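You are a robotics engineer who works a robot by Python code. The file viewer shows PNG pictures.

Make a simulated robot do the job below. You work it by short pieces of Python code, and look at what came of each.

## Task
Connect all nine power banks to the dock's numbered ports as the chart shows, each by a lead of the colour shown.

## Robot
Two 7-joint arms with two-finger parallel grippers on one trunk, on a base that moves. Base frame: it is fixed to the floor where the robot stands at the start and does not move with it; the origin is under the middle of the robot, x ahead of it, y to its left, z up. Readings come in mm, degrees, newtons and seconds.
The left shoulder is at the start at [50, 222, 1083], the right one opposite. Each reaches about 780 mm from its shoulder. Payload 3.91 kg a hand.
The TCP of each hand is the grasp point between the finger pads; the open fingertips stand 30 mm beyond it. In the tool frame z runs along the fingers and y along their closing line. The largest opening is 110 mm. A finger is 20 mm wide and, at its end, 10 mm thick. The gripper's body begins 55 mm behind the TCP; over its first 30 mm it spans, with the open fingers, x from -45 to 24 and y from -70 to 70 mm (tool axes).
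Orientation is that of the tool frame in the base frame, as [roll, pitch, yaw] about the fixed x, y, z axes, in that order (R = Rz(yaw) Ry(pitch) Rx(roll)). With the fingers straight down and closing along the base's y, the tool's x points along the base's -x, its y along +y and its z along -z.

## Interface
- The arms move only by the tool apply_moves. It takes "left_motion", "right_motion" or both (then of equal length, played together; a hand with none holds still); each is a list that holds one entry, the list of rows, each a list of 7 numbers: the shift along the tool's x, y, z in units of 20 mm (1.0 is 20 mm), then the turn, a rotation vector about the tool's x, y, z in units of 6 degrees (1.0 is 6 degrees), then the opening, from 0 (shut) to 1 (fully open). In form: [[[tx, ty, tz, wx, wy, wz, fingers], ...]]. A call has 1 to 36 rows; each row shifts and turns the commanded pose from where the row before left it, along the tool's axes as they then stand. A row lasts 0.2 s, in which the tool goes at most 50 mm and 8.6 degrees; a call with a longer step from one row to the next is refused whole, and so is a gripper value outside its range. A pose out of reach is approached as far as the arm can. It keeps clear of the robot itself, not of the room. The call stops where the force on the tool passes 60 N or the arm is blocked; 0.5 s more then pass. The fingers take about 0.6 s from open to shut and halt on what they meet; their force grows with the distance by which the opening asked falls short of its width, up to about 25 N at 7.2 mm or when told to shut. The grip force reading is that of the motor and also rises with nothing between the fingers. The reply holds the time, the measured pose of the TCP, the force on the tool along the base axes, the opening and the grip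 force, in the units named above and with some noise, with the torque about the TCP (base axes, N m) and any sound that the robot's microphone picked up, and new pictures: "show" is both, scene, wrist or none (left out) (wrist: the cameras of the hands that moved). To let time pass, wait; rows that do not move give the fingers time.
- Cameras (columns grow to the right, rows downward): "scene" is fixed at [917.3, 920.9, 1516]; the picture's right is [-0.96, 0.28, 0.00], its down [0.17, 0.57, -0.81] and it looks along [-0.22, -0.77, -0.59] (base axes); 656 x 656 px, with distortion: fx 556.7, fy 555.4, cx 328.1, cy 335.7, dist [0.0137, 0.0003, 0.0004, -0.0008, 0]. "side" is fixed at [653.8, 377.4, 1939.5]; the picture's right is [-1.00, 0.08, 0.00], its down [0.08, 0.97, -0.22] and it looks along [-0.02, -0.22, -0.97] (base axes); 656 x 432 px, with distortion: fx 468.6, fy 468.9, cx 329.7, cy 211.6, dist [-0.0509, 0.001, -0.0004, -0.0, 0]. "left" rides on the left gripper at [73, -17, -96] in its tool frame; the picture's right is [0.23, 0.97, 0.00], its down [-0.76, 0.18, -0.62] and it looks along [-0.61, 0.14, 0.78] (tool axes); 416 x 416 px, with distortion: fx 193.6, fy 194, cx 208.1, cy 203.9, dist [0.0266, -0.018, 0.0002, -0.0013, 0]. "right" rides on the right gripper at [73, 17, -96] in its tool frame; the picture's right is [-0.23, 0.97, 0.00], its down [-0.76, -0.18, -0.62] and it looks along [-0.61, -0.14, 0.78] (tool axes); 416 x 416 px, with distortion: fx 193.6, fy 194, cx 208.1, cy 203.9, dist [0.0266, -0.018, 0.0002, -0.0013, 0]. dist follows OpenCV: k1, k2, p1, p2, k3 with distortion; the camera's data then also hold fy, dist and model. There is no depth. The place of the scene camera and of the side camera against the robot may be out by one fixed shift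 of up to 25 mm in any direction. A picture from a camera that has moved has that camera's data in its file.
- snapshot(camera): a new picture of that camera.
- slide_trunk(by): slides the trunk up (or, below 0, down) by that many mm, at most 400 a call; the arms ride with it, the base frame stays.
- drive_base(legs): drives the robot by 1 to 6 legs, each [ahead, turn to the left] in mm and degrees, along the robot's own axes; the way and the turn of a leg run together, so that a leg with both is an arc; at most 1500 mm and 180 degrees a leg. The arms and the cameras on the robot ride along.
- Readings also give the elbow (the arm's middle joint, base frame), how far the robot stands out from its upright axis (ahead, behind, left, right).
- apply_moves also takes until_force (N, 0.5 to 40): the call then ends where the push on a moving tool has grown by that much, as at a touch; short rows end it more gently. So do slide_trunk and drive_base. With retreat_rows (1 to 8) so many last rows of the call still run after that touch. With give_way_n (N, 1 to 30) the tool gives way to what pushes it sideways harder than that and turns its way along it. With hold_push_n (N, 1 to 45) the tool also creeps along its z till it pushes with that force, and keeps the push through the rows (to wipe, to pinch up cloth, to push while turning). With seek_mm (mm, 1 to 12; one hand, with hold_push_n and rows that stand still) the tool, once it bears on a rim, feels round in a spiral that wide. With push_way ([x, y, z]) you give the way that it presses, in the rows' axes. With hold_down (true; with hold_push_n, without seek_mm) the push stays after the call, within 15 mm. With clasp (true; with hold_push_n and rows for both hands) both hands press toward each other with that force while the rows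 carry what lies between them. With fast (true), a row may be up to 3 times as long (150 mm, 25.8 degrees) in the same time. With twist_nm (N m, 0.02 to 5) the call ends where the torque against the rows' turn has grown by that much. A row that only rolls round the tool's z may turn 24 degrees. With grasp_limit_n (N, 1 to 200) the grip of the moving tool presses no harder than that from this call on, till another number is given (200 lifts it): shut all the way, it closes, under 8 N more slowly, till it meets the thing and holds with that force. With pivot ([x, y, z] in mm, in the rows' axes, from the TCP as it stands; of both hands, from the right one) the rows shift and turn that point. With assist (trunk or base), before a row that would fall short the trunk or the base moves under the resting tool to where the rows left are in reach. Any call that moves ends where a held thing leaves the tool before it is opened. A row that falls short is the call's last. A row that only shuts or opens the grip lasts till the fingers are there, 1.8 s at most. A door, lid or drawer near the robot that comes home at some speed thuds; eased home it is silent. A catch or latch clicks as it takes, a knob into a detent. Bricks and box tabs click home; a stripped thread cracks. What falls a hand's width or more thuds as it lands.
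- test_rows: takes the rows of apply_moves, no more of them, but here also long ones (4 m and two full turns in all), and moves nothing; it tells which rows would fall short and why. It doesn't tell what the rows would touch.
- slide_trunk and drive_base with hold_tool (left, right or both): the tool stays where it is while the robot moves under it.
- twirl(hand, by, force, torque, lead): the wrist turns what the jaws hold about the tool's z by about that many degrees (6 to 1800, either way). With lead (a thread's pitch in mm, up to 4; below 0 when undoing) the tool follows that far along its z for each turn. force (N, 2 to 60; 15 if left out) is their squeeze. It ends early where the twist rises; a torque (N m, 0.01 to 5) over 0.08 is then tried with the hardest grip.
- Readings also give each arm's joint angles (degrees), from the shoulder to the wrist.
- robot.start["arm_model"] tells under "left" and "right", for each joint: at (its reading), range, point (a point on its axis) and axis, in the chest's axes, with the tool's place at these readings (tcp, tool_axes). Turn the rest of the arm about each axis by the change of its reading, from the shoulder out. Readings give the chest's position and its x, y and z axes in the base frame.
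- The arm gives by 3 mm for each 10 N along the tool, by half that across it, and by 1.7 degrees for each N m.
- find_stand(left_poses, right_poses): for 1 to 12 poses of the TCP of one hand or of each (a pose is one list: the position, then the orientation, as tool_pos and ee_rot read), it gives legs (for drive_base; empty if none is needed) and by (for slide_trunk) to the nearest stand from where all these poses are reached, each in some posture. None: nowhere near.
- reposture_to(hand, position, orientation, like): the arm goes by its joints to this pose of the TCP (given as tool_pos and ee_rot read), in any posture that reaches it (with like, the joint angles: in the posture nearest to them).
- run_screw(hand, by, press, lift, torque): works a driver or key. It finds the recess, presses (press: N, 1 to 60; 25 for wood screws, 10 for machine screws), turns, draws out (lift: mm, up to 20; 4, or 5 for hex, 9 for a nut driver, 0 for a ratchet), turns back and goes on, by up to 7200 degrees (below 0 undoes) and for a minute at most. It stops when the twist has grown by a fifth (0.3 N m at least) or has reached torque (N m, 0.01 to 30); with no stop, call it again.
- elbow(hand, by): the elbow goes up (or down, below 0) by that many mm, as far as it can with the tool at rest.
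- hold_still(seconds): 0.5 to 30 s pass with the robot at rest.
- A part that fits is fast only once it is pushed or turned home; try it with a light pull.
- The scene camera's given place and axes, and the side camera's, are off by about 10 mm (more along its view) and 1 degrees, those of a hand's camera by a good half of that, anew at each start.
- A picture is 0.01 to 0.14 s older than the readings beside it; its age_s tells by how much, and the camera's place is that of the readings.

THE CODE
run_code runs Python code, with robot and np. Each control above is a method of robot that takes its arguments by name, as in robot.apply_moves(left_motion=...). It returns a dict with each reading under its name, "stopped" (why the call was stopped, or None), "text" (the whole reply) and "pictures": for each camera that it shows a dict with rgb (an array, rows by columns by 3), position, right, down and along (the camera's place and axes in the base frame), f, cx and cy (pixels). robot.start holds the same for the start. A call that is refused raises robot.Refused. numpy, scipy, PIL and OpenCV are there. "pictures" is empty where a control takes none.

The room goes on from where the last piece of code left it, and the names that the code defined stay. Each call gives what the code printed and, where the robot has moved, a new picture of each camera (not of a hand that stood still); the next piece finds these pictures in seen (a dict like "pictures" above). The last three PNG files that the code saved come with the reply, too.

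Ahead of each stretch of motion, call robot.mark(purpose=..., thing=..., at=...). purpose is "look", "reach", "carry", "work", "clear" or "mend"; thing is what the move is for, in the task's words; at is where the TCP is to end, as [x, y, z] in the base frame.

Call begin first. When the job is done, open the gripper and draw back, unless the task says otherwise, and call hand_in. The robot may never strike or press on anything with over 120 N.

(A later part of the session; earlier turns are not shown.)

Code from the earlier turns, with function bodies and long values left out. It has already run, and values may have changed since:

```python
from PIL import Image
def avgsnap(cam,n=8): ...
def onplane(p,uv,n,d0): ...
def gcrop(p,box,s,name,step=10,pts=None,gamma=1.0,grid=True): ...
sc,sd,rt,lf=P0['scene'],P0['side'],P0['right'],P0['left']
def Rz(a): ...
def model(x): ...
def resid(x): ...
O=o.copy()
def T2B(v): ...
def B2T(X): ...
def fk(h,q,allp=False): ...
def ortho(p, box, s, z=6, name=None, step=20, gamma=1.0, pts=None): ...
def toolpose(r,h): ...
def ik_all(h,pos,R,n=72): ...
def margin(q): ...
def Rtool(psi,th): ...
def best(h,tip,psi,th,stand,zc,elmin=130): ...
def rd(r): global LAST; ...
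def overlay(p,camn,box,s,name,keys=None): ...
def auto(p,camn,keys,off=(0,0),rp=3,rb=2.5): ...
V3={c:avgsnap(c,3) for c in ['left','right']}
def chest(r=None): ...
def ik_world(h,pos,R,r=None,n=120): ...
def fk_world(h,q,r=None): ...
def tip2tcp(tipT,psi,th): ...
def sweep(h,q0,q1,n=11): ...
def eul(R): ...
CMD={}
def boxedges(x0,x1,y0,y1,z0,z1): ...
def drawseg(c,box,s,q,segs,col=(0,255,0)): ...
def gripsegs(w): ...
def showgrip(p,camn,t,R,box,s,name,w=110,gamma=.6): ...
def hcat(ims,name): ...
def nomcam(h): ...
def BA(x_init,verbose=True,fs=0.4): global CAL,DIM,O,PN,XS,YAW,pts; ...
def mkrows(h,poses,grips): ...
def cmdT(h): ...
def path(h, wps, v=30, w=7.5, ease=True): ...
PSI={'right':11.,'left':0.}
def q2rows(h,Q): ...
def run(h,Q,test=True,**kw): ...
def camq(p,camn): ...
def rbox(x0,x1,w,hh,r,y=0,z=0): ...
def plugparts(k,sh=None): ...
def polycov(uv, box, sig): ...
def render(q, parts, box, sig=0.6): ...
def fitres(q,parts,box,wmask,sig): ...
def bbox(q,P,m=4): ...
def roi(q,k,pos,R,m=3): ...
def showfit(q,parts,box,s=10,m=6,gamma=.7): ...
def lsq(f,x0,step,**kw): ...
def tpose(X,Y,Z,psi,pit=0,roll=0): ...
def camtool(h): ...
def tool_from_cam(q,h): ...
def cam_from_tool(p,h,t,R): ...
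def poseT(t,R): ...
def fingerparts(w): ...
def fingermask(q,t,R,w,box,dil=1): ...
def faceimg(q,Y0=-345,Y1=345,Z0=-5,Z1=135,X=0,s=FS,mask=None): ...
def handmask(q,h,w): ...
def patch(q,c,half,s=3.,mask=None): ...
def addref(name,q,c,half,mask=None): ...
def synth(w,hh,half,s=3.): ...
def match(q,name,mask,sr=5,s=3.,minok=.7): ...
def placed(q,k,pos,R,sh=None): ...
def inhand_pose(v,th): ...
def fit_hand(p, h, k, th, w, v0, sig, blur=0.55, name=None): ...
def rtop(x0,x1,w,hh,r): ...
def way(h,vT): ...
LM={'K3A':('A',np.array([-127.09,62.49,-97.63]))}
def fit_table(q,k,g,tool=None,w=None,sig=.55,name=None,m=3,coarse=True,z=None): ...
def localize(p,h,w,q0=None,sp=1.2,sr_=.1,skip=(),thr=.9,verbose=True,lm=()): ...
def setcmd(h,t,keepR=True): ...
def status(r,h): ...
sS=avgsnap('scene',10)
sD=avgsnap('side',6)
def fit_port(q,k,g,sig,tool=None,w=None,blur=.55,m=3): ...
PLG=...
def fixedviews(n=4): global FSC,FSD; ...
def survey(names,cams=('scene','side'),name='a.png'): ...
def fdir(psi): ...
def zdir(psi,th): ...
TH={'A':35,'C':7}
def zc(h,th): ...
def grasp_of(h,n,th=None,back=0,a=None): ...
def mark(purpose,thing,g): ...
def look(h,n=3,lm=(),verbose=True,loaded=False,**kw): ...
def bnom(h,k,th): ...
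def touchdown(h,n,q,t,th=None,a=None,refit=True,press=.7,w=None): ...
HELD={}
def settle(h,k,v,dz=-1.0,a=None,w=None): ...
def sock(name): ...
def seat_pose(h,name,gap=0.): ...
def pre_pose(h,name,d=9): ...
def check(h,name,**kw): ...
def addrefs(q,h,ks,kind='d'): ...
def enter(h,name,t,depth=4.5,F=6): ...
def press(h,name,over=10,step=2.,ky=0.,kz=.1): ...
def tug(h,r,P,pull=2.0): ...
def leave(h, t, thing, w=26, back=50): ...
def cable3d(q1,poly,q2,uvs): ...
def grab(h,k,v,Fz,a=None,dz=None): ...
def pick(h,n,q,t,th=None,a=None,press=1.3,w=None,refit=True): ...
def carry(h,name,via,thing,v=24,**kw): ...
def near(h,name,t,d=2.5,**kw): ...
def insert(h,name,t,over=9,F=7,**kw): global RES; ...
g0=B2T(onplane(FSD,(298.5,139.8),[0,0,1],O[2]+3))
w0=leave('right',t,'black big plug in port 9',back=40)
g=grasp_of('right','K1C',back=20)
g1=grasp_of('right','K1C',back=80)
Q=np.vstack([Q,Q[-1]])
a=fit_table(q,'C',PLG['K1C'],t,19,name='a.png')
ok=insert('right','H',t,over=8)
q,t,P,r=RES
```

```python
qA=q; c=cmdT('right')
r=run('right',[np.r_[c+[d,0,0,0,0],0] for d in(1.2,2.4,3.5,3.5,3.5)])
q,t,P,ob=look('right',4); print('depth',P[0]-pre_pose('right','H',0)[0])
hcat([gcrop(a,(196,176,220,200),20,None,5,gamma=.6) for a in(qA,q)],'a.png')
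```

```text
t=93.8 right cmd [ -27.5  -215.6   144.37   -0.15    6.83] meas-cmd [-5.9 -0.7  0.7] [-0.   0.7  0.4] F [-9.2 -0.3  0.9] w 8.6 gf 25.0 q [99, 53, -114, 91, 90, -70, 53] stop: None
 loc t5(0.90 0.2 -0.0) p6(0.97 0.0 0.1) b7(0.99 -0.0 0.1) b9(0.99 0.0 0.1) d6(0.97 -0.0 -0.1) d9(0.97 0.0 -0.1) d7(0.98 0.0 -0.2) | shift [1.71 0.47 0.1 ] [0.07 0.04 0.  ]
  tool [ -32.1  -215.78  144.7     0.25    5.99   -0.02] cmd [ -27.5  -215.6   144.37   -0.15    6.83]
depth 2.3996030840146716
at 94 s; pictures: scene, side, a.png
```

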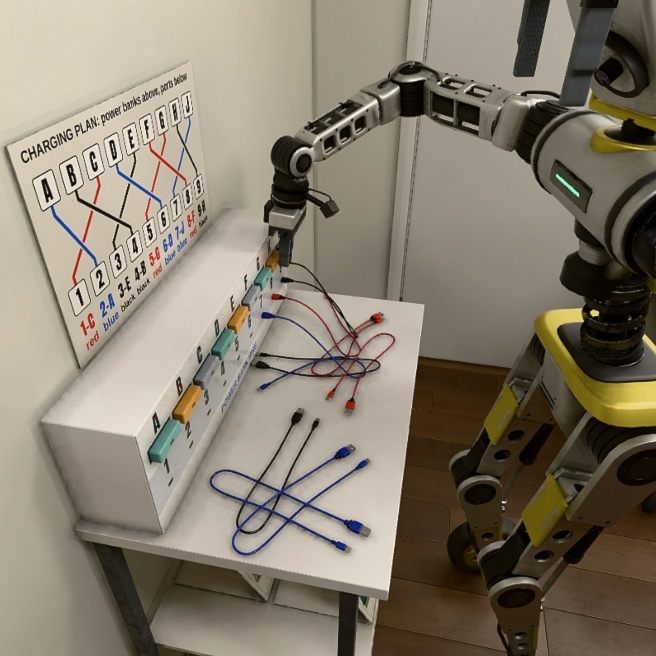

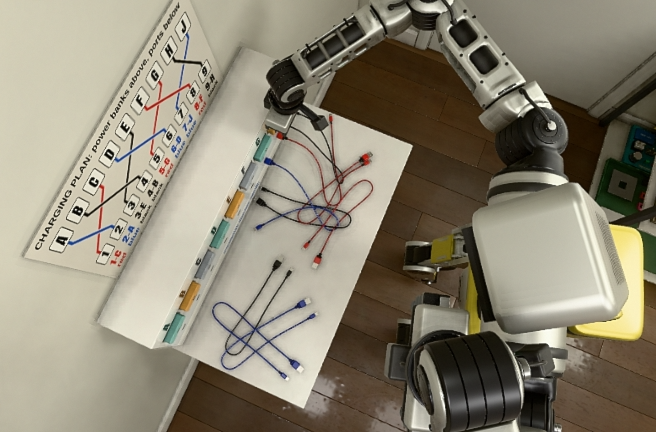

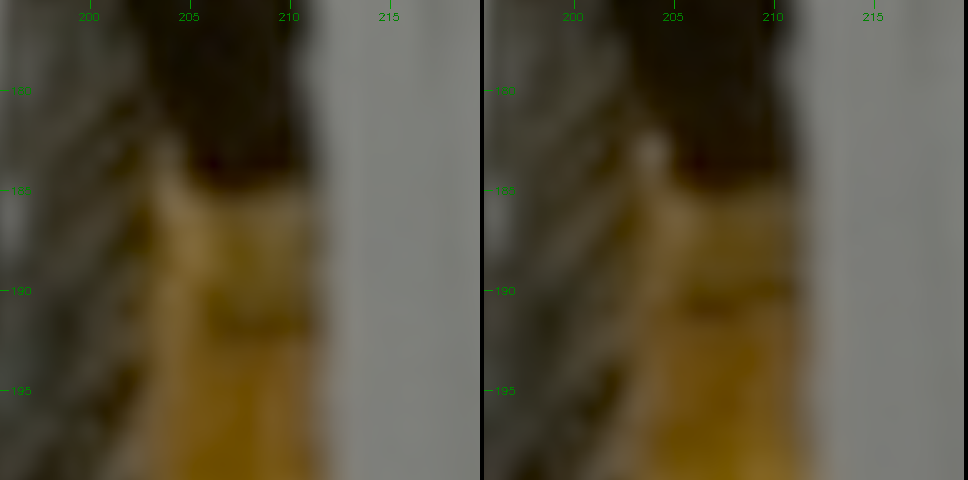

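```python
q,t,P,r=press('right','H',over=10,kz=0.)
gcrop(q,(186,160,226,205),12,'a.png',5,gamma=.6)
if 'snap' in r['text']: q,t,P=tug('right',r,P,1.3)
```

```text
t=95.5 right cmd [ -17.   -215.6   144.37   -0.15    6.83] meas-cmd [-11.   -0.7  -0.2] [-0.1  1.6  0.4] F [-20.8   0.7   3.1] w 8.6 gf 25.1 q [100, 51, -116, 88, 93, -70, 51] stop: None
  > heard: snap
  gap 0.25 tool [ -27.25 -215.76  144.82    0.33    5.07   -0.07]
t=96.8 right cmd [ -29.85 -215.6   143.79   -0.15    6.83] meas-cmd [ 0.6  0.4 -0.5] [-0.  -0.3  0.2] F [ 3.7 -0.2 -0.8] w 8.6 gf 25.2 q [101, 52, -116, 91, 91, -68, 54] stop: None
  moved under pull -0.17 [ -27.42 -215.69  144.38    0.11    7.05    0.05]
at 97 s; pictures: scene, right, side, a.png
```

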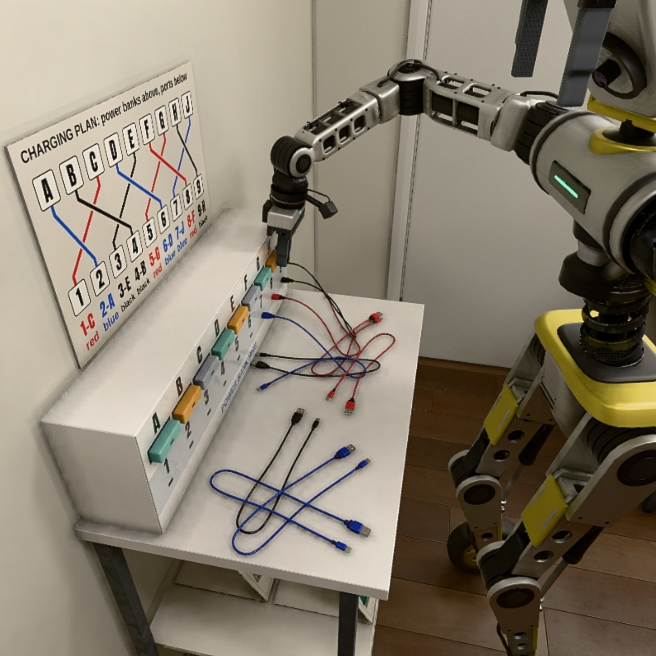

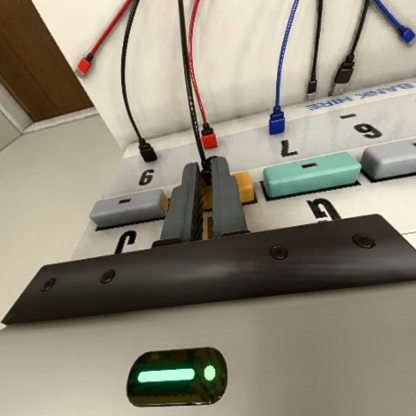

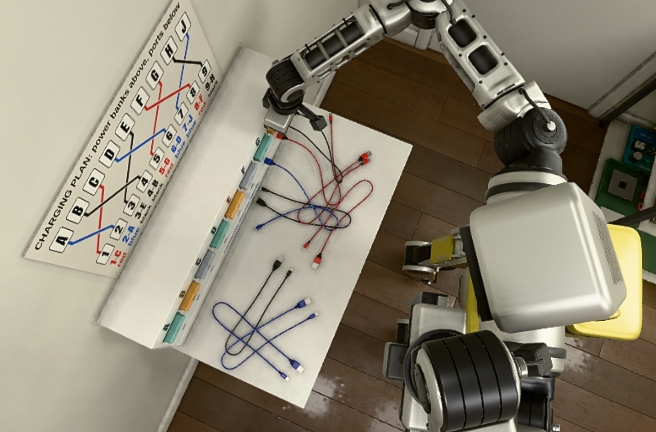

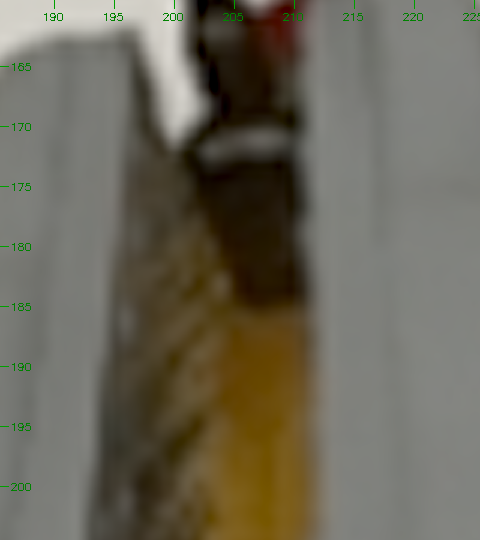

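```python
fixedviews(8); gcrop(FSC,(280,262,410,420),8,'a.png',gamma=.8); gcrop(FSD,(250,105,390,275),7,'b.png',gamma=.8)
ortho(FSD,(-340,20,-360,360),2,z=4,name='c.png',step=40)
```

```text
at 97 s; pictures: a.png, b.png, c.png
```

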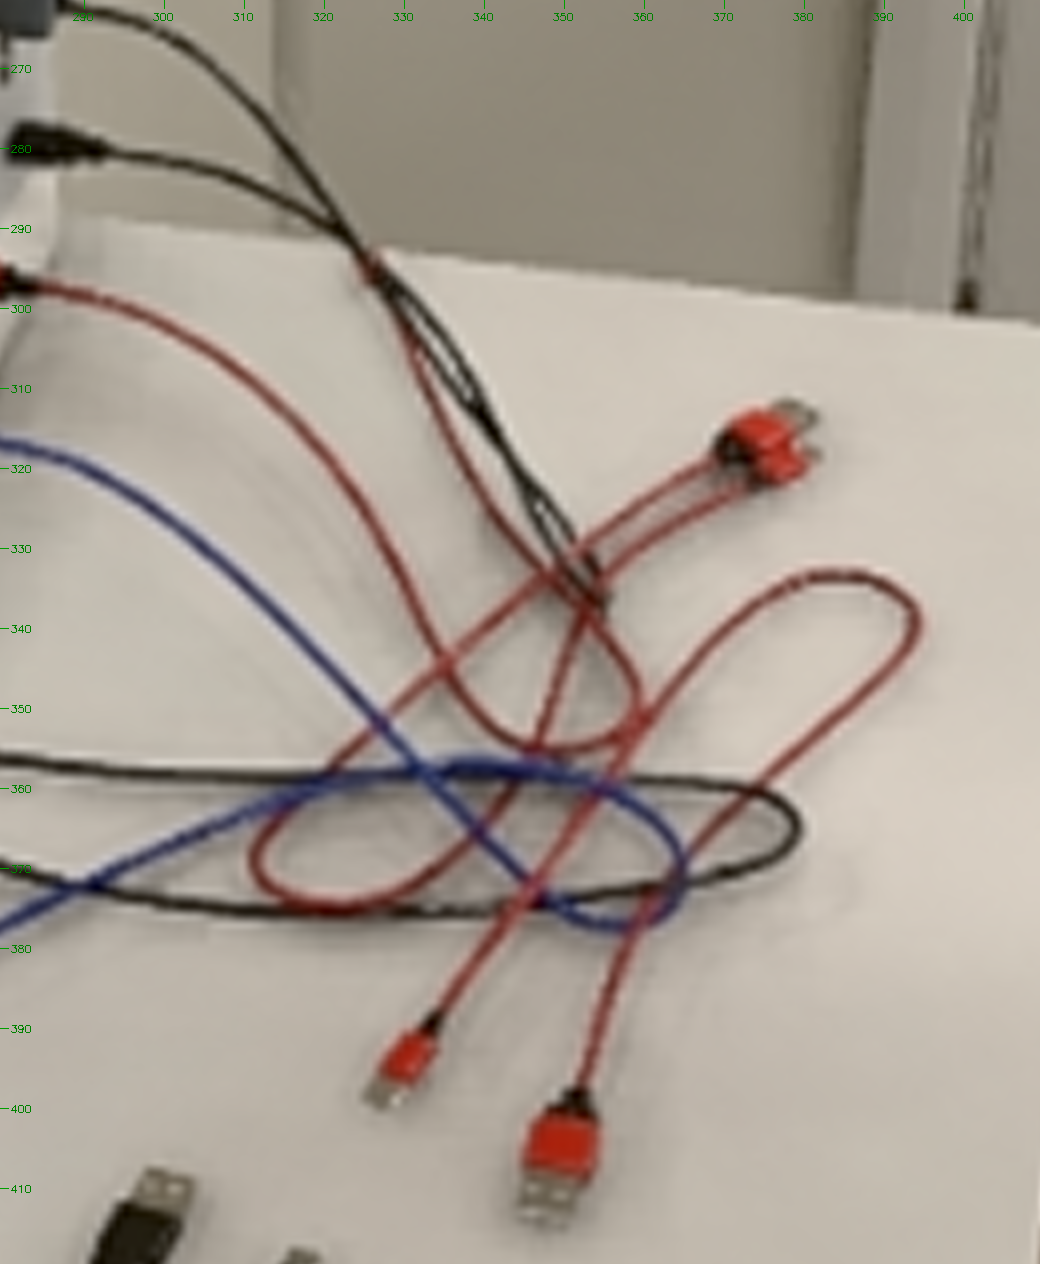

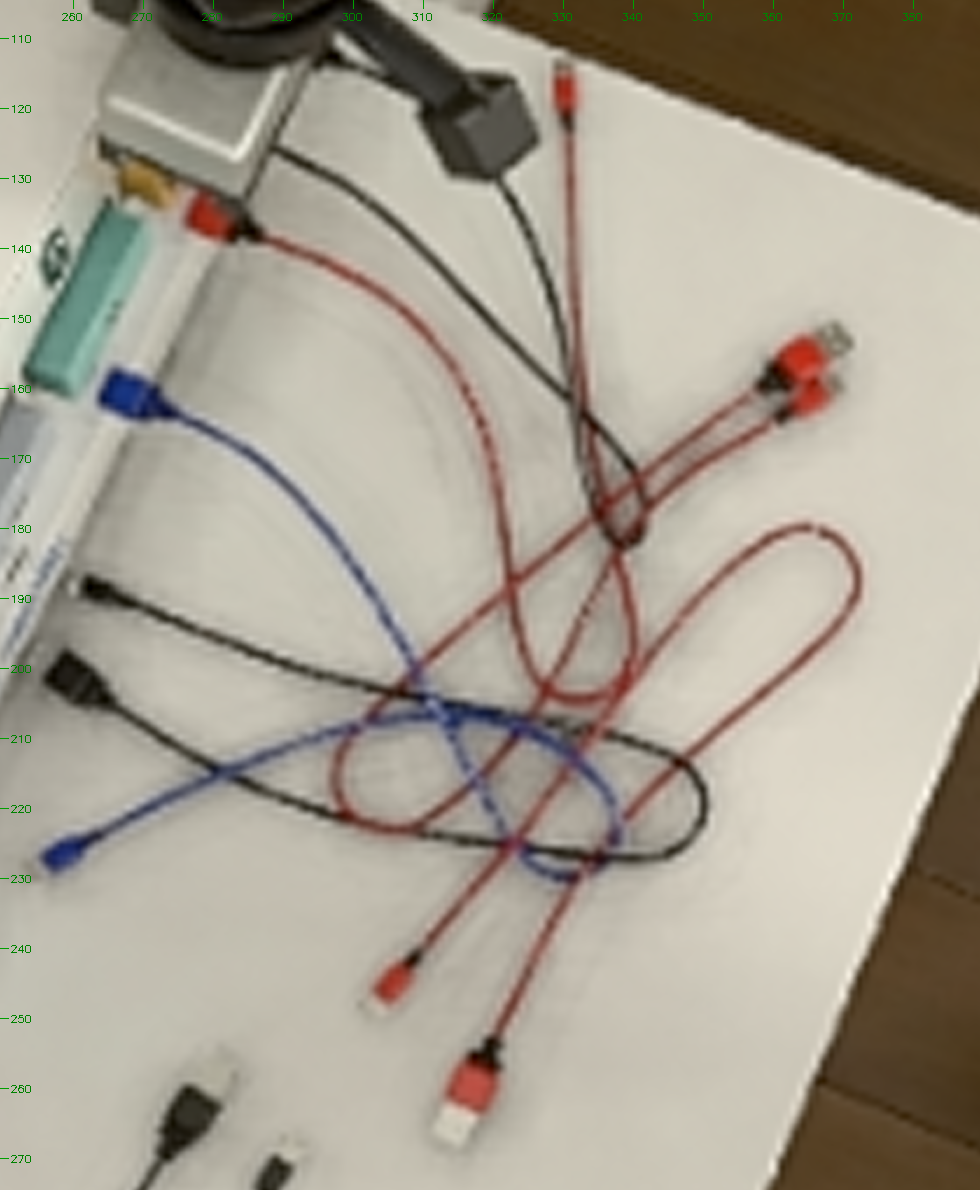

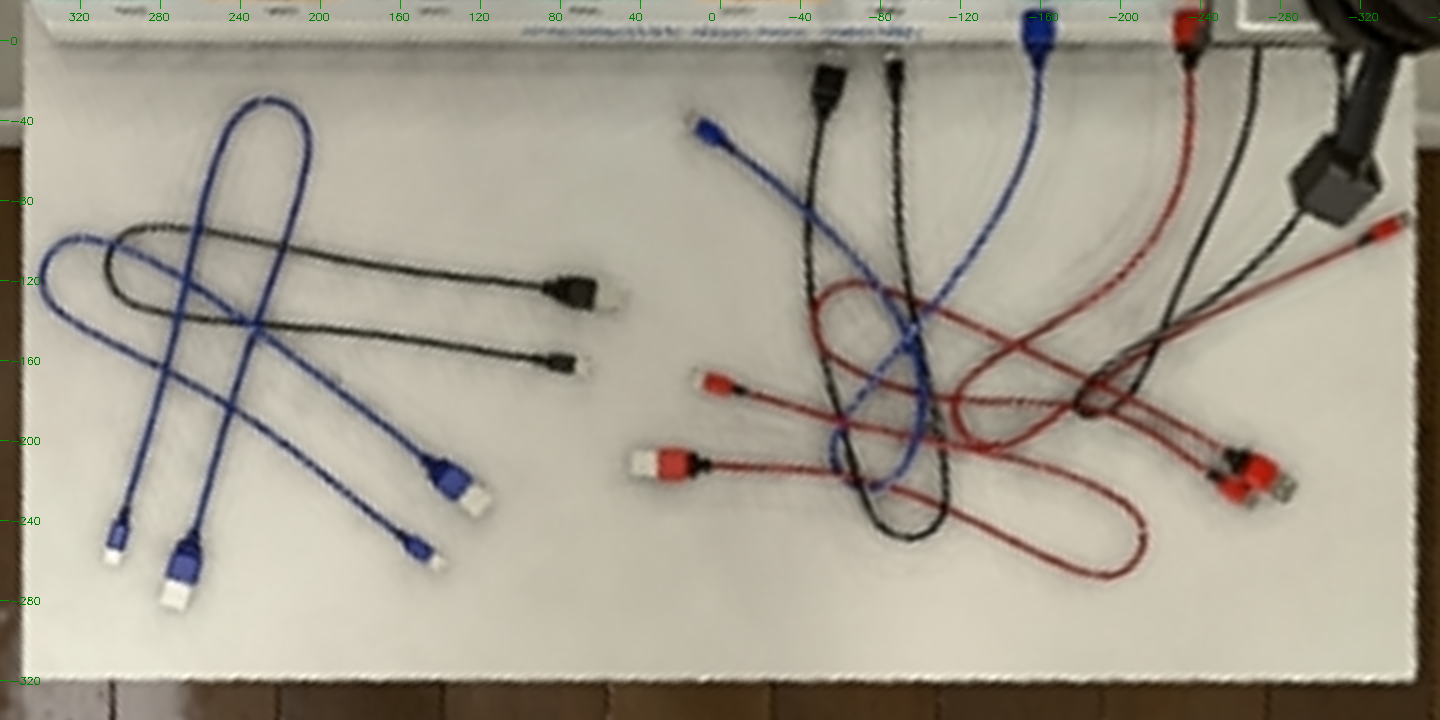

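```python
acc=(FSC['f32']*8+sc['f32']*8+sS['f32']*10)/26
gcrop(acc,(205,462,325,560),12,'a.png',gamma=.7)
gcrop((FSD['f32']+sd['f32']+sD['f32'])/3,(205,295,285,375),14,'b.png',gamma=.8)
gcrop(V3['right'],(285,45,352,128),14,'c.png',gamma=.8)
```

```text
at 97 s; pictures: a.png, b.png, c.png
```

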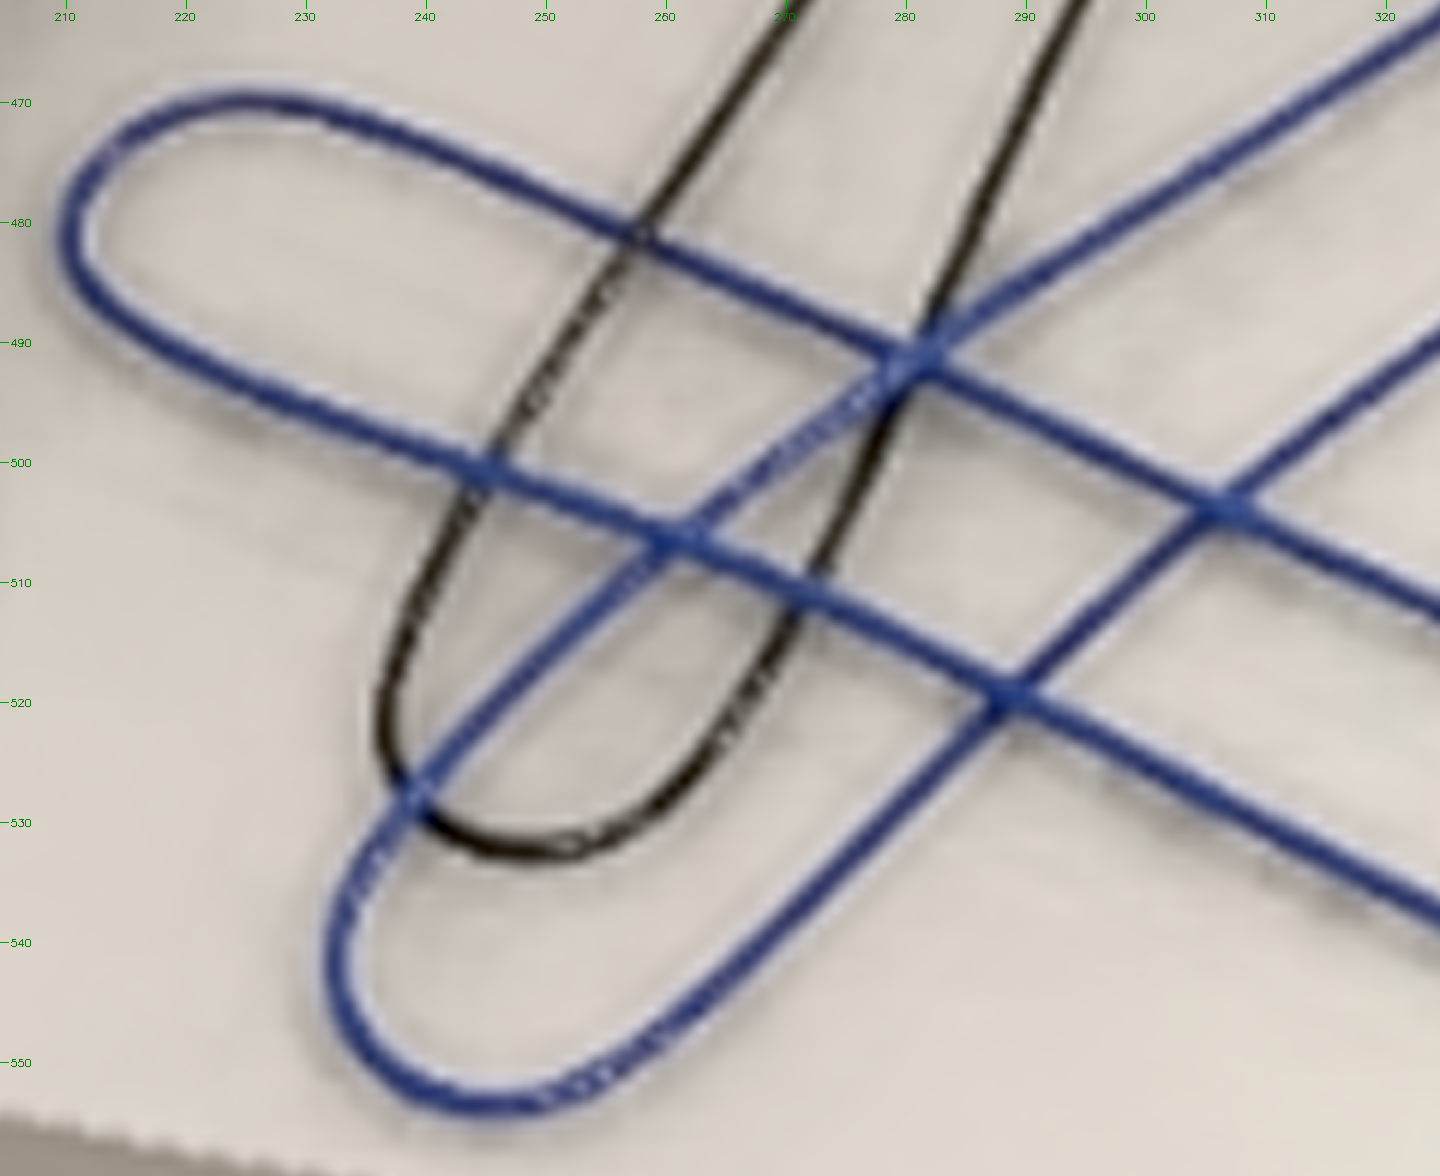

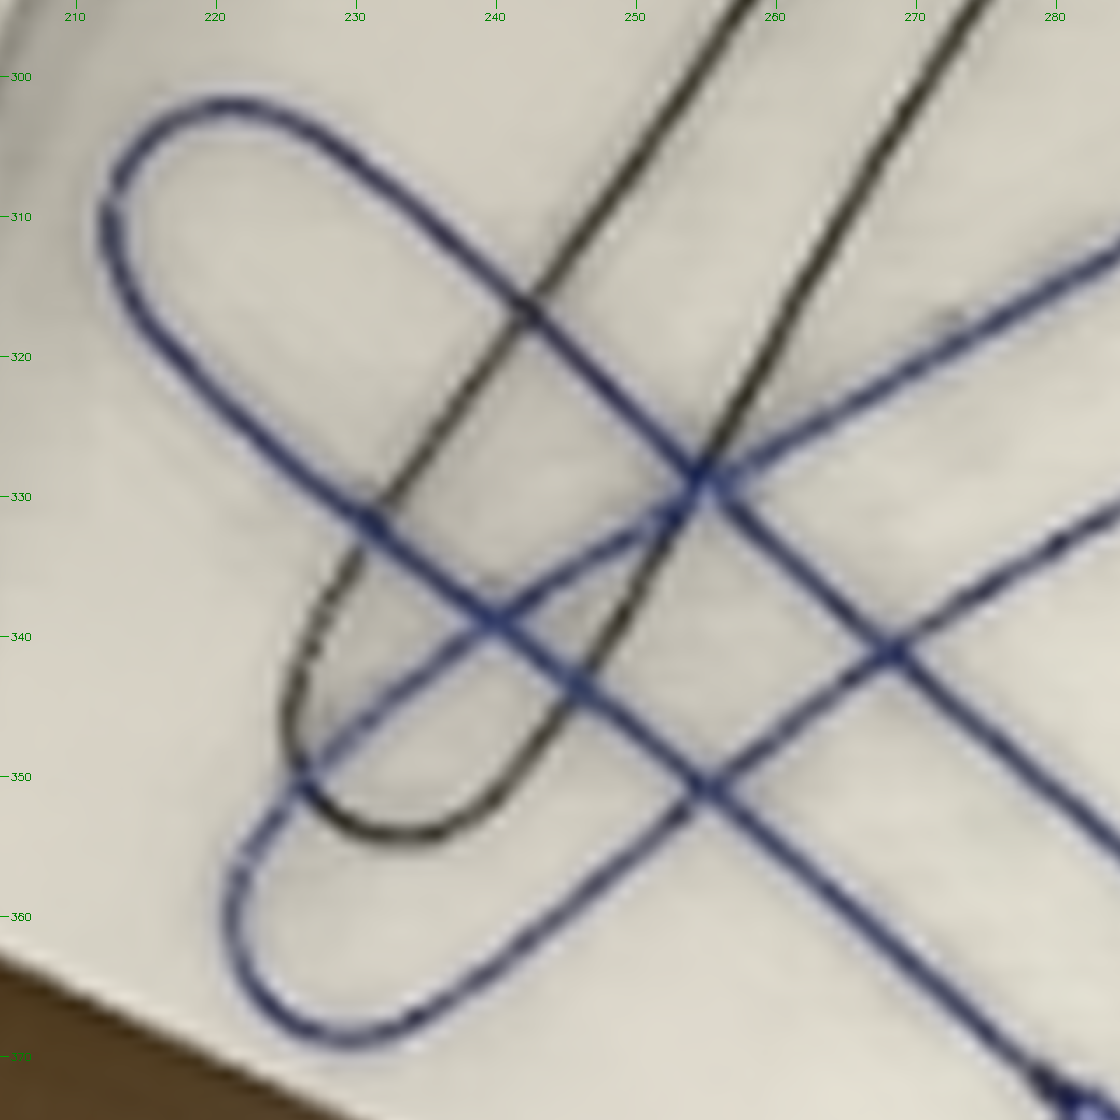

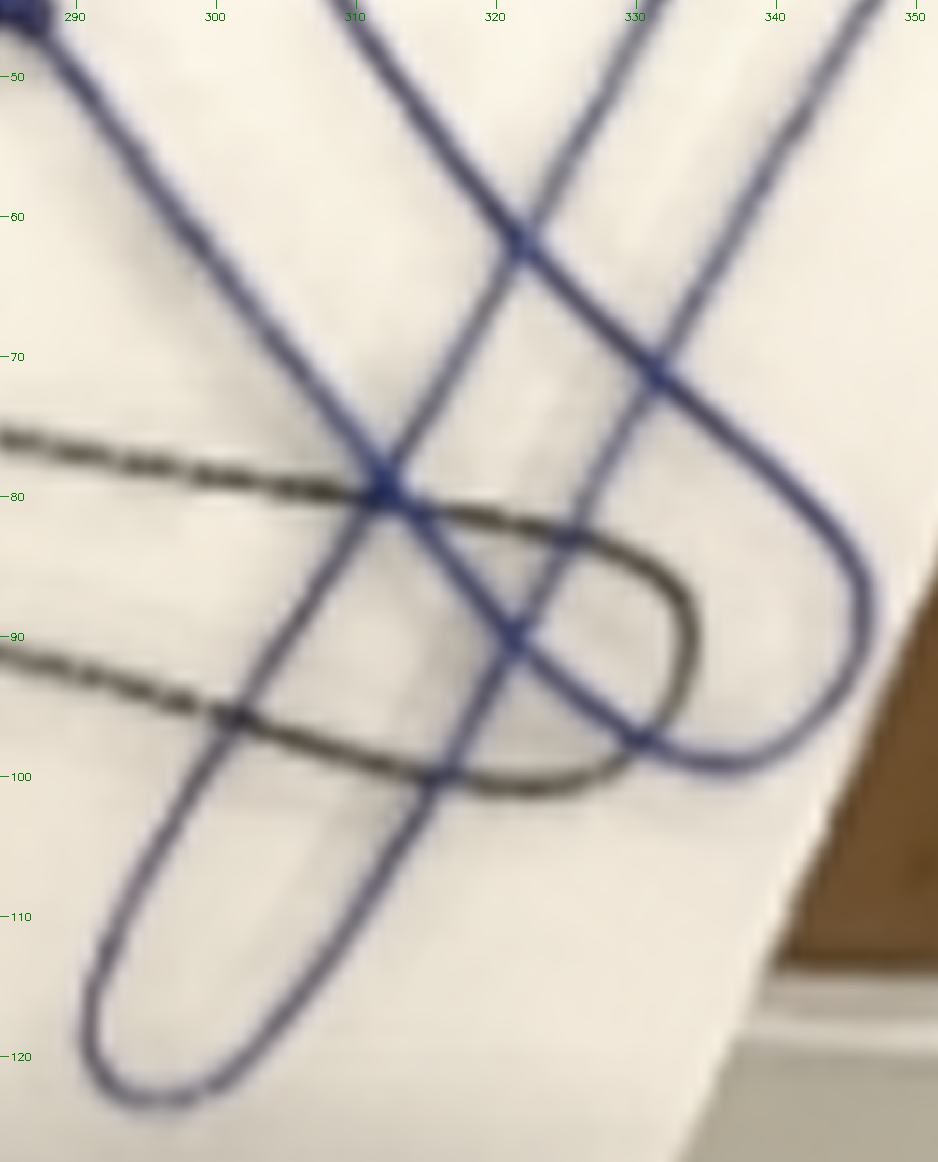

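```python
PLG.update(R3A=(-212,31,90),R3C=(-170,6,78),B1C=(-41,12,52),K2A=(-12,-55,-8),K2C=(-9,-88,0),R1C=(-91,-339,-65),R2A=(-219,-276,-118),R2C=(-227,-263,-122))
survey(['K3A','K3C','B2A','B2C','B3A','B3C','R3A','R3C','B1C'])
for hd in (15.5,8,0,-6):
    st=(-593,-49,hd); print('---',hd)
    for h in ['left','right']:
        print(h,' '.join('%s:%d'%(n,m) for n,m in [(n,best(h,(v[0]-11*np.cos(np.radians(v[2])),v[1]-11*np.sin(np.radians(v[2])),5),v[2],TH[n[2]],st,1221)[0]) for n,v in PLG.items() if n not in('K1A','K1C','R1A')] if m>=0))
        print('   port',[int(best(h,(-5,(5-k)*72,62),0,35,st,1221)[0]) for k in range(1,10)],'bank',[int(best(h,(-20,(5-k)*72,146),0,7,st,1221)[0]) for k in range(1,10)])
v=PLG['R3A']; print(best('left',(v[0],v[1]-11,5),v[2],35,(-593,-49,15.5),1221))
v=PLG['B3A']; print(best('left',(v[0]+11,v[1],5),v[2],35,(-593,-49,15.5),1221))
```

```text
K3A [-127.3   62.3  -98.8] rms 9
K3C [-162.    72.8  -98.2] rms 9
B2A [-225.6  127.5 -130. ] rms 12
B2C [-258.2  144.9 -126.4] rms 11
B3A [-270.5  270.   163.1] rms 13
B3C [-254.1  302.7  163.9] rms 12
R3A [-211.5   31.3   88.3] rms 10
R3C [-169.8    7.7   75.5] rms 11
B1C [-41.4  10.8  53.3] rms 10
--- 15.5
left B3C:9 B3A:2 B2A:40 B2C:45 K3A:34 K3C:36 R3C:17
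   port [52, 46, 38, 28, 16, -1, -1, -1, -1] bank [32, 31, 24, 14, -1, -1, -1, -1, -1]
right B2C:11 K3C:13 R3A:38 R3C:48 B1C:41 K2A:44 K2C:48 R1C:50 R2A:5 R2C:12
   port [-1, -1, 13, 30, 44, 47, 45, 41, 41] bank [-1, -1, -1, 27, 40, 40, 41, 42, 42]
--- 8
left B3C:14 B3A:7 B2A:44 B2C:40 K3A:47 K3C:47 R3A:10 R3C:27 K2A:20
   port [64, 58, 49, 39, 28, 14, -1, -1, -1] bank [42, 42, 39, 29, 17, -1, -1, -1, -1]
right K3C:8 R3A:45 R3C:41 B1C:28 K2A:38 K2C:38 R1C:46 R2A:1 R2C:10
   port [-1, -1, -1, 18, 33, 46, 51, 48, 48] bank [-1, -1, -1, 10, 28, 40, 41, 42, 42]
--- 0
left B3C:16 B3A:11 B2A:47 B2C:33 K3A:56 K3C:48 R3A:5 R3C:26 B1C:25 K2A:32
   port [60, 56, 56, 51, 39, 26, 11, -1, -1] bank [41, 41, 41, 41, 32, 18, -1, -1, -1]
right R3A:45 R3C:30 B1C:11 K2A:27 K2C:23 R1C:46 R2C:7
   port [-1, -1, -1, -1, 21, 35, 47, 56, 56] bank [-1, -1, -1, -1, 12, 28, 39, 42, 42]
--- -6
left B3C:18 B3A:13 B2A:48 B2C:28 K3A:58 K3C:47 R3A:1 R3C:23 B1C:36 K2A:40 K2C:18 R2A:17
   port [54, 50, 50, 52, 48, 35, 21, -1, -1] bank [42, 42, 41, 42, 41, 30, 13, -1, -1]
right R3A:38 R3C:22 K2A:18 R1C:45 R2A:1 R2C:8
   port [-1, -1, -1, -1, 12, 26, 38, 49, 58] bank [-1, -1, -1, -1, -1, 16, 29, 39, 42]
(-1, None, None)
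(np.float64(1.997553267866465), array([  69.55,   21.25, -103.49,   60.73,   88.87,  -97.23, -170.  ]), array([ 314.85,  312.01, -103.76]))
at 97 s; pictures: a.png
```

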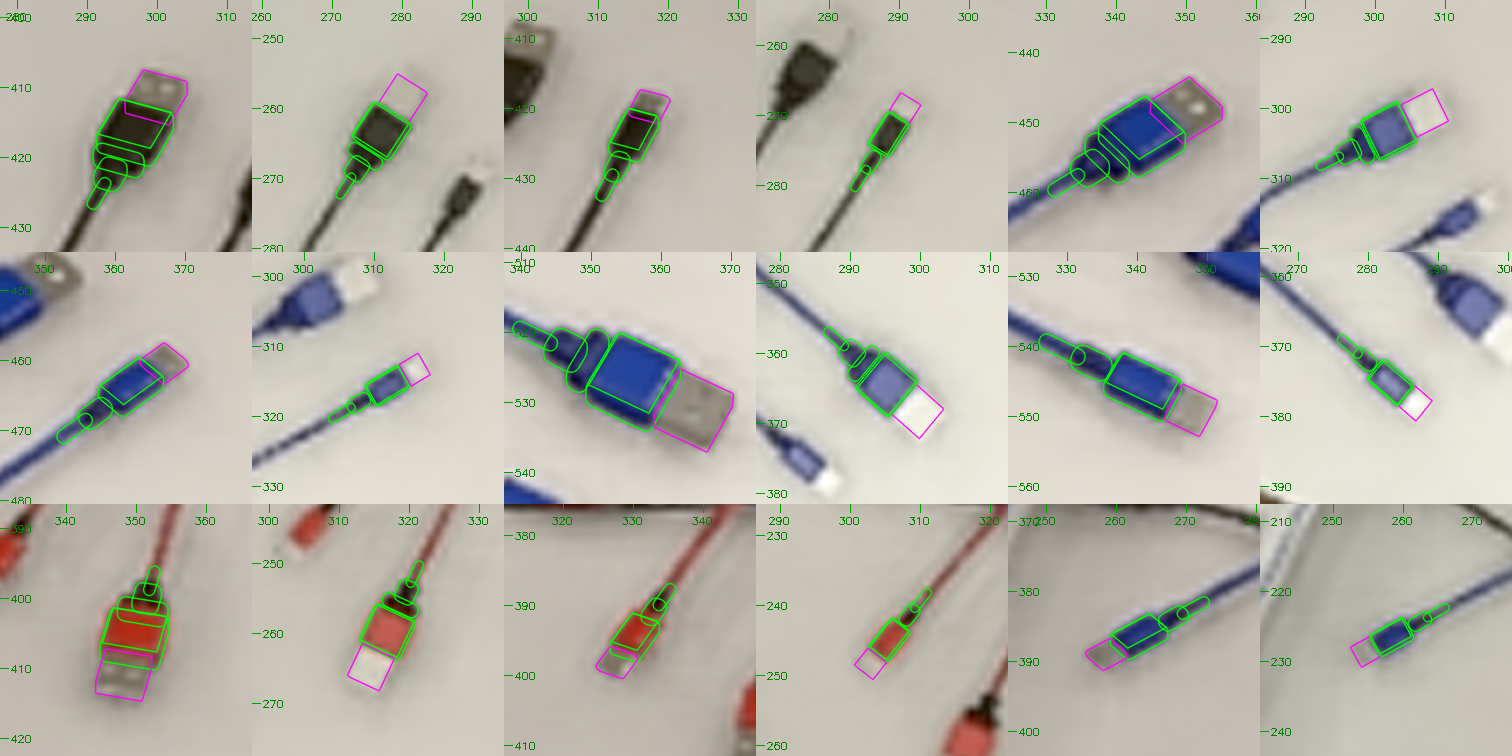

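```python
def sols(h,g,hd,zc_=1221,every=2,st=(-593,-49)):
    R=Rtool(g[3],g[4]); p=np.array(g[:3],float)-30*R[:,2]+[0,0,O[2]]-[st[0],st[1],zc_]; Rh=Rz(hd); q,el=ik_all(h,Rh.T@p,Rh.T@R)
    el=el@Rh.T+[st[0],st[1],zc_-O[2]]
    for a,e in list(zip(q,el))[::every]:
        if e[2]>100: print('  ',a.round(0),e.round(0),margin(a).round(0))
for hd in (8,0):
    print('R3A',hd); sols('left',grasp_of('left','R3A'),hd,every=1)
print('B3A'); sols('left',grasp_of('left','B3A'),8,every=1)
```

```text
R3A 8
   [  49.   -8.  -84.   65.   32. -115.  151.] [-346.  148.  234.] 0.0
   [  52.   -8.  -88.   65.   37. -113.  154.] [-338.  150.  243.] 2.0
   [  54.   -8.  -92.   65.   42. -111.  156.] [-331.  151.  253.] 4.0
   [  57.   -8.  -96.   65.   47. -109.  158.] [-324.  151.  263.] 6.0
   [  60.   -8.  -99.   65.   52. -107.  160.] [-318.  150.  273.] 8.0
   [  62.   -9. -103.   65.   57. -105.  162.] [-312.  148.  284.] 10.0
   [  65.  -10. -107.   65.   61. -103.  163.] [-307.  146.  295.] 9.0
   [  68.  -11. -111.   65.   66. -100.  164.] [-302.  143.  306.] 8.0
   [  70.  -12. -115.   65.   70.  -98.  165.] [-298.  138.  317.] 7.0
   [  72.  -13. -118.   65.   74.  -95.  166.] [-295.  134.  328.] 6.0
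   [  75.  -14. -122.   65.   79.  -93.  167.] [-293.  128.  338.] 5.0
   [  77.  -16. -126.   65.   83.  -90.  167.] [-291.  121.  349.] 5.0
   [  79.  -17. -129.   65.   87.  -87.  168.] [-290.  114.  359.] 4.0
   [  81.  -19. -133.   65.   91.  -84.  168.] [-290.  106.  368.] 4.0
   [  83.  -21. -136.   65.   95.  -82.  168.] [-291.   98.  377.] 2.0
   [  85.  -23. -140.   65.  100.  -79.  167.] [-292.   89.  386.] 0.0
   [  49.   -8.  -84.   65. -148.  115.  -29.] [-346.  148.  234.] 0.0
   [  52.   -8.  -88.   65. -143.  113.  -26.] [-338.  150.  243.] 2.0
   [  54.   -8.  -92.   65. -138.  111.  -24.] [-331.  151.  253.] 4.0
   [  57.   -8.  -96.   65. -133.  109.  -22.] [-324.  151.  263.] 6.0
   [  60.   -8.  -99.   65. -128.  107.  -20.] [-318.  150.  273.] 8.0
   [  62.   -9. -103.   65. -123.  105.  -18.] [-312.  148.  284.] 10.0
   [  65.  -10. -107.   65. -119.  103.  -17.] [-307.  146.  295.] 12.0
   [  68.  -11. -111.   65. -114.  100.  -16.] [-302.  143.  306.] 12.0
   [  70.  -12. -115.   65. -110.   98.  -15.] [-298.  138.  317.] 11.0
   [  72.  -13. -118.   65. -106.   95.  -14.] [-295.  134.  328.] 10.0
   [  75.  -14. -122.   65. -101.   93.  -13.] [-293.  128.  338.] 9.0
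   [  77.  -16. -126.   65.  -97.   90.  -13.] [-291.  121.  349.] 7.0
   [  79.  -17. -129.   65.  -93.   87.  -12.] [-290.  114.  359.] 6.0
   [  81.  -19. -133.   65.  -89.   84.  -12.] [-290.  106.  368.] 4.0
   [  83.  -21. -136.   65.  -85.   82.  -12.] [-291.   98.  377.] 2.0
   [  85.  -23. -140.   65.  -80.   79.  -13.] [-292.   89.  386.] 0.0
R3A 0
   [  15.  -22.  -29.   74.  -44. -114.  111.] [-456.   52.  165.] 1.0
   [  54.    2.  -90.   74.   45. -114.  163.] [-302.  163.  248.] 1.0
   [  57.    2.  -94.   74.   50. -112.  165.] [-294.  163.  259.] 3.0
   [  60.    2.  -98.   74.   54. -109.  167.] [-287.  161.  271.] 5.0
   [  63.    1. -102.   74.   59. -107.  169.] [-280.  159.  283.] 3.0
   [  66.    0. -106.   74.   63. -104.  170.] [-274.  155.  295.] 2.0
   [  69.   -1. -110.   74.   68. -101.  171.] [-269.  151.  308.] 1.0
   [ 15. -22. -29.  74. 136. 114. -69.] [-456.   52.  165.] 1.0
   [  54.    2.  -90.   74. -135.  114.  -17.] [-302.  163.  248.] 1.0
   [  57.    2.  -94.   74. -130.  112.  -15.] [-294.  163.  259.] 3.0
   [  60.    2.  -98.   74. -126.  109.  -13.] [-287.  161.  271.] 6.0
   [  63.    1. -102.   74. -121.  107.  -11.] [-280.  159.  283.] 8.0
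   [  66.    0. -106.   74. -117.  104.  -10.] [-274.  155.  295.] 11.0
   [  69.   -1. -110.   74. -112.  101.   -9.] [-269.  151.  308.] 14.0
   [  71.   -2. -114.   74. -108.   98.   -8.] [-264.  146.  320.] 17.0
   [  74.   -3. -118.   74. -104.   95.   -7.] [-261.  140.  332.] 20.0
   [  77.   -5. -122.   74. -100.   92.   -6.] [-258.  133.  344.] 18.0
   [  79.   -6. -125.   74.  -96.   89.   -6.] [-256.  125.  356.] 17.0
   [  81.   -8. -129.   74.  -92.   86.   -5.] [-256.  117.  367.] 15.0
   [  84.  -10. -133.   74.  -88.   83.   -5.] [-256.  108.  378.] 13.0
   [  86.  -12. -136.   74.  -84.   80.   -5.] [-257.   98.  388.] 11.0
   [  88.  -14. -140.   74.  -80.   77.   -6.] [-258.   88.  397.] 7.0
   [  90.  -17. -143.   74.  -76.   74.   -7.] [-261.   77.  406.] 4.0
   [  92.  -19. -147.   74.  -72.   71.   -7.] [-265.   66.  414.] 0.0
B3A
   [  48.   32.  -66.   72.   64. -113. -168.] [-395.  346.  254.] 2.0
   [  51.   33.  -72.   72.   68. -110. -167.] [-390.  351.  265.] 5.0
   [  55.   34.  -78.   72.   73. -108. -166.] [-384.  355.  277.] 6.0
   [  58.   34.  -84.   72.   77. -105. -165.] [-378.  358.  289.] 7.0
   [  62.   34.  -90.   72.   81. -102. -165.] [-371.  359.  301.] 7.0
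   [  65.   34.  -96.   72.   85.  -99. -164.] [-365.  359.  312.] 8.0
   [  68.   34. -102.   72.   89.  -96. -164.] [-358.  359.  324.] 8.0
   [  72.   33. -108.   72.   93.  -93. -164.] [-352.  357.  336.] 8.0
   [  75.   32. -113.   72.   97.  -90. -164.] [-345.  353.  348.] 8.0
   [  78.   31. -119.   72.  101.  -87. -165.] [-339.  349.  359.] 7.0
   [  81.   29. -125.   72.  105.  -84. -166.] [-332.  344.  369.] 6.0
   [  83.   27. -130.   72.  109.  -81. -167.] [-326.  337.  379.] 5.0
   [  86.   25. -135.   72.  114.  -79. -168.] [-320.  330.  389.] 4.0
   [  88.   23. -140.   72.  118.  -76. -169.] [-314.  322.  398.] 3.0
   [  90.   21. -145.   72.  122.  -73. -170.] [-309.  312.  406.] 2.0
   [  90.  -23.  146.   72. -150.  -62.  142.] [-284.  114.  409.] 0.0
   [  33.  -23.   34.   72.  -62. -114.  127.] [-395.   97.  199.] 0.0
   [  48.   32.  -66.   72. -116.  113.   12.] [-395.  346.  254.] 2.0
   [  51.   33.  -72.   72. -112.  110.   13.] [-390.  351.  265.] 5.0
   [  55.   34.  -78.   72. -107.  108.   14.] [-384.  355.  277.] 7.0
   [  58.   34.  -84.   72. -103.  105.   15.] [-378.  358.  289.] 10.0
   [ 62.  34. -90.  72. -99. 102.  15.] [-371.  359.  301.] 13.0
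   [ 65.  34. -96.  72. -95.  99.  16.] [-365.  359.  312.] 16.0
   [  68.   34. -102.   72.  -91.   96.   16.] [-358.  359.  324.] 19.0
   [  72.   33. -108.   72.  -87.   93.   16.] [-352.  357.  336.] 22.0
   [  75.   32. -113.   72.  -83.   90.   16.] [-345.  353.  348.] 25.0
   [  78.   31. -119.   72.  -79.   87.   15.] [-339.  349.  359.] 28.0
   [  81.   29. -125.   72.  -75.   84.   14.] [-332.  344.  369.] 22.0
   [  83.   27. -130.   72.  -71.   81.   13.] [-326.  337.  379.] 17.0
   [  86.   25. -135.   72.  -66.   79.   12.] [-320.  330.  389.] 12.0
   [  88.   23. -140.   72.  -62.   76.   11.] [-314.  322.  398.] 7.0
   [  90.   21. -145.   72.  -58.   73.   10.] [-309.  312.  406.] 2.0
   [ 90. -23. 146.  72.  30.  62. -38.] [-284.  114.  409.] 0.0
   [ 33. -23.  34.  72. 118. 114. -53.] [-395.   97.  199.] 0.0
at 97 s; pictures: none, as the robot has not moved
```

```python
w0=leave('right',t,'black small plug in power bank H',w=19,back=40)
V=avgsnap('right',3); qv,_=localize(V,'right',19,verbose=False); a=fit_port(qv,'C',[-16.5,-216,145,0,0],[3,1,.02,1,.02],tool_from_cam(qv,'right'),19); print(a[0]); Image.fromarray(a[1]).save('a.png')
pk=np.array([-190,-335,215,0,10,19.]); mark('clear','black small plug in power bank H',pk)
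r=run('right',path('right',[w0+[-8,0,-10,0,0,0],[-110,-260,215,0,9,19],pk],v=35))
r=rd(robot.drive_base(legs=[[0,-7.5]])); print(r['robot x, y, heading'],r['stopped'],B2T(list(r['robot x, y, heading'][:2])+[0]))
CMD['right']=toolpose(r,'right'); PSI['right']=cmdT('right')[3]
gL=grasp_of('left','K3A',back=110); pos,R=tip2tcp(gL[:3],gL[3],gL[4]); print(gL)
qq,el=ik_world('left',pos,R); okk=(qq[:,5]<0)
for a,e in zip(qq[okk][::3],el[okk][::3]): print(a.round(0),B2T(e).round(0),margin(a).round(0))
```

```text
t=97.8 right cmd [ -29.85 -215.6   143.79   -0.15    6.83] meas-cmd [-0.  -0.1  1.8] [-0.  -0.3  0.2] F [-0.   0.1  0.2] w 18.7 gf 0.1 q [101, 52, -116, 92, 90, -68, 54] stop: None
[ -16.3  -216.2   145.01   -0.94    0.  ]
t=99.9 right cmd [-190. -335.  215.   -0.   10.] meas-cmd [-2.3 -2.1  0.2] [0.1 0.1 0.2] F [ 1.1 -0.1  0.1] w 18.7 gf 0.0 q [114, 98, -110, 133, 83, -89, 50] stop: None
[282.2, 345.7, -19.4] None [-597.28  -55.66 -797.97]
[-116.05  135.47   97.14  -98.78   35.  ]
[  41.    2.    1.   67.   38. -115.  -95.] [-373.  213.  209.] 0.0
[  41.    7.   -7.   67.   47. -111.  -91.] [-377.  236.  212.] 4.0
[  42.   12.  -15.   67.   56. -107.  -87.] [-379.  258.  217.] 8.0
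[  43.   17.  -23.   67.   64. -103.  -85.] [-380.  279.  226.] 12.0
[ 46.  21. -31.  67.  72. -98. -83.] [-380.  298.  238.] 17.0
[ 49.  25. -40.  67.  80. -93. -81.] [-379.  315.  253.] 22.0
[ 53.  28. -49.  67.  87. -88. -81.] [-377.  330.  270.] 27.0
[ 57.  31. -59.  67.  94. -83. -81.] [-373.  342.  288.] 32.0
[ 62.  33. -69.  67. 102. -78. -82.] [-369.  352.  309.] 37.0
[ 68.  35. -80.  67. 110. -74. -83.] [-364.  357.  330.] 41.0
[ 74.  35. -91.  67. 118. -69. -85.] [-357.  360.  352.] 46.0
[  80.   35. -102.   67.  127.  -65.  -88.] [-351.  358.  374.] 37.0
[  86.   33. -113.   67.  136.  -61.  -92.] [-343.  354.  395.] 28.0
[  91.   31. -123.   67.  146.  -58.  -96.] [-336.  346.  414.] 18.0
[  95.   28. -133.   67.  156.  -55. -102.] [-328.  335.  433.] 8.0
[ 101.  -17.  147.   67. -105.  -77. -148.] [-284.  136.  458.] 0.0
[  97.  -21.  138.   67.  -97.  -82. -149.] [-286.  119.  444.] 2.0
at 101 s; pictures: scene, right, left, side, a.png
```

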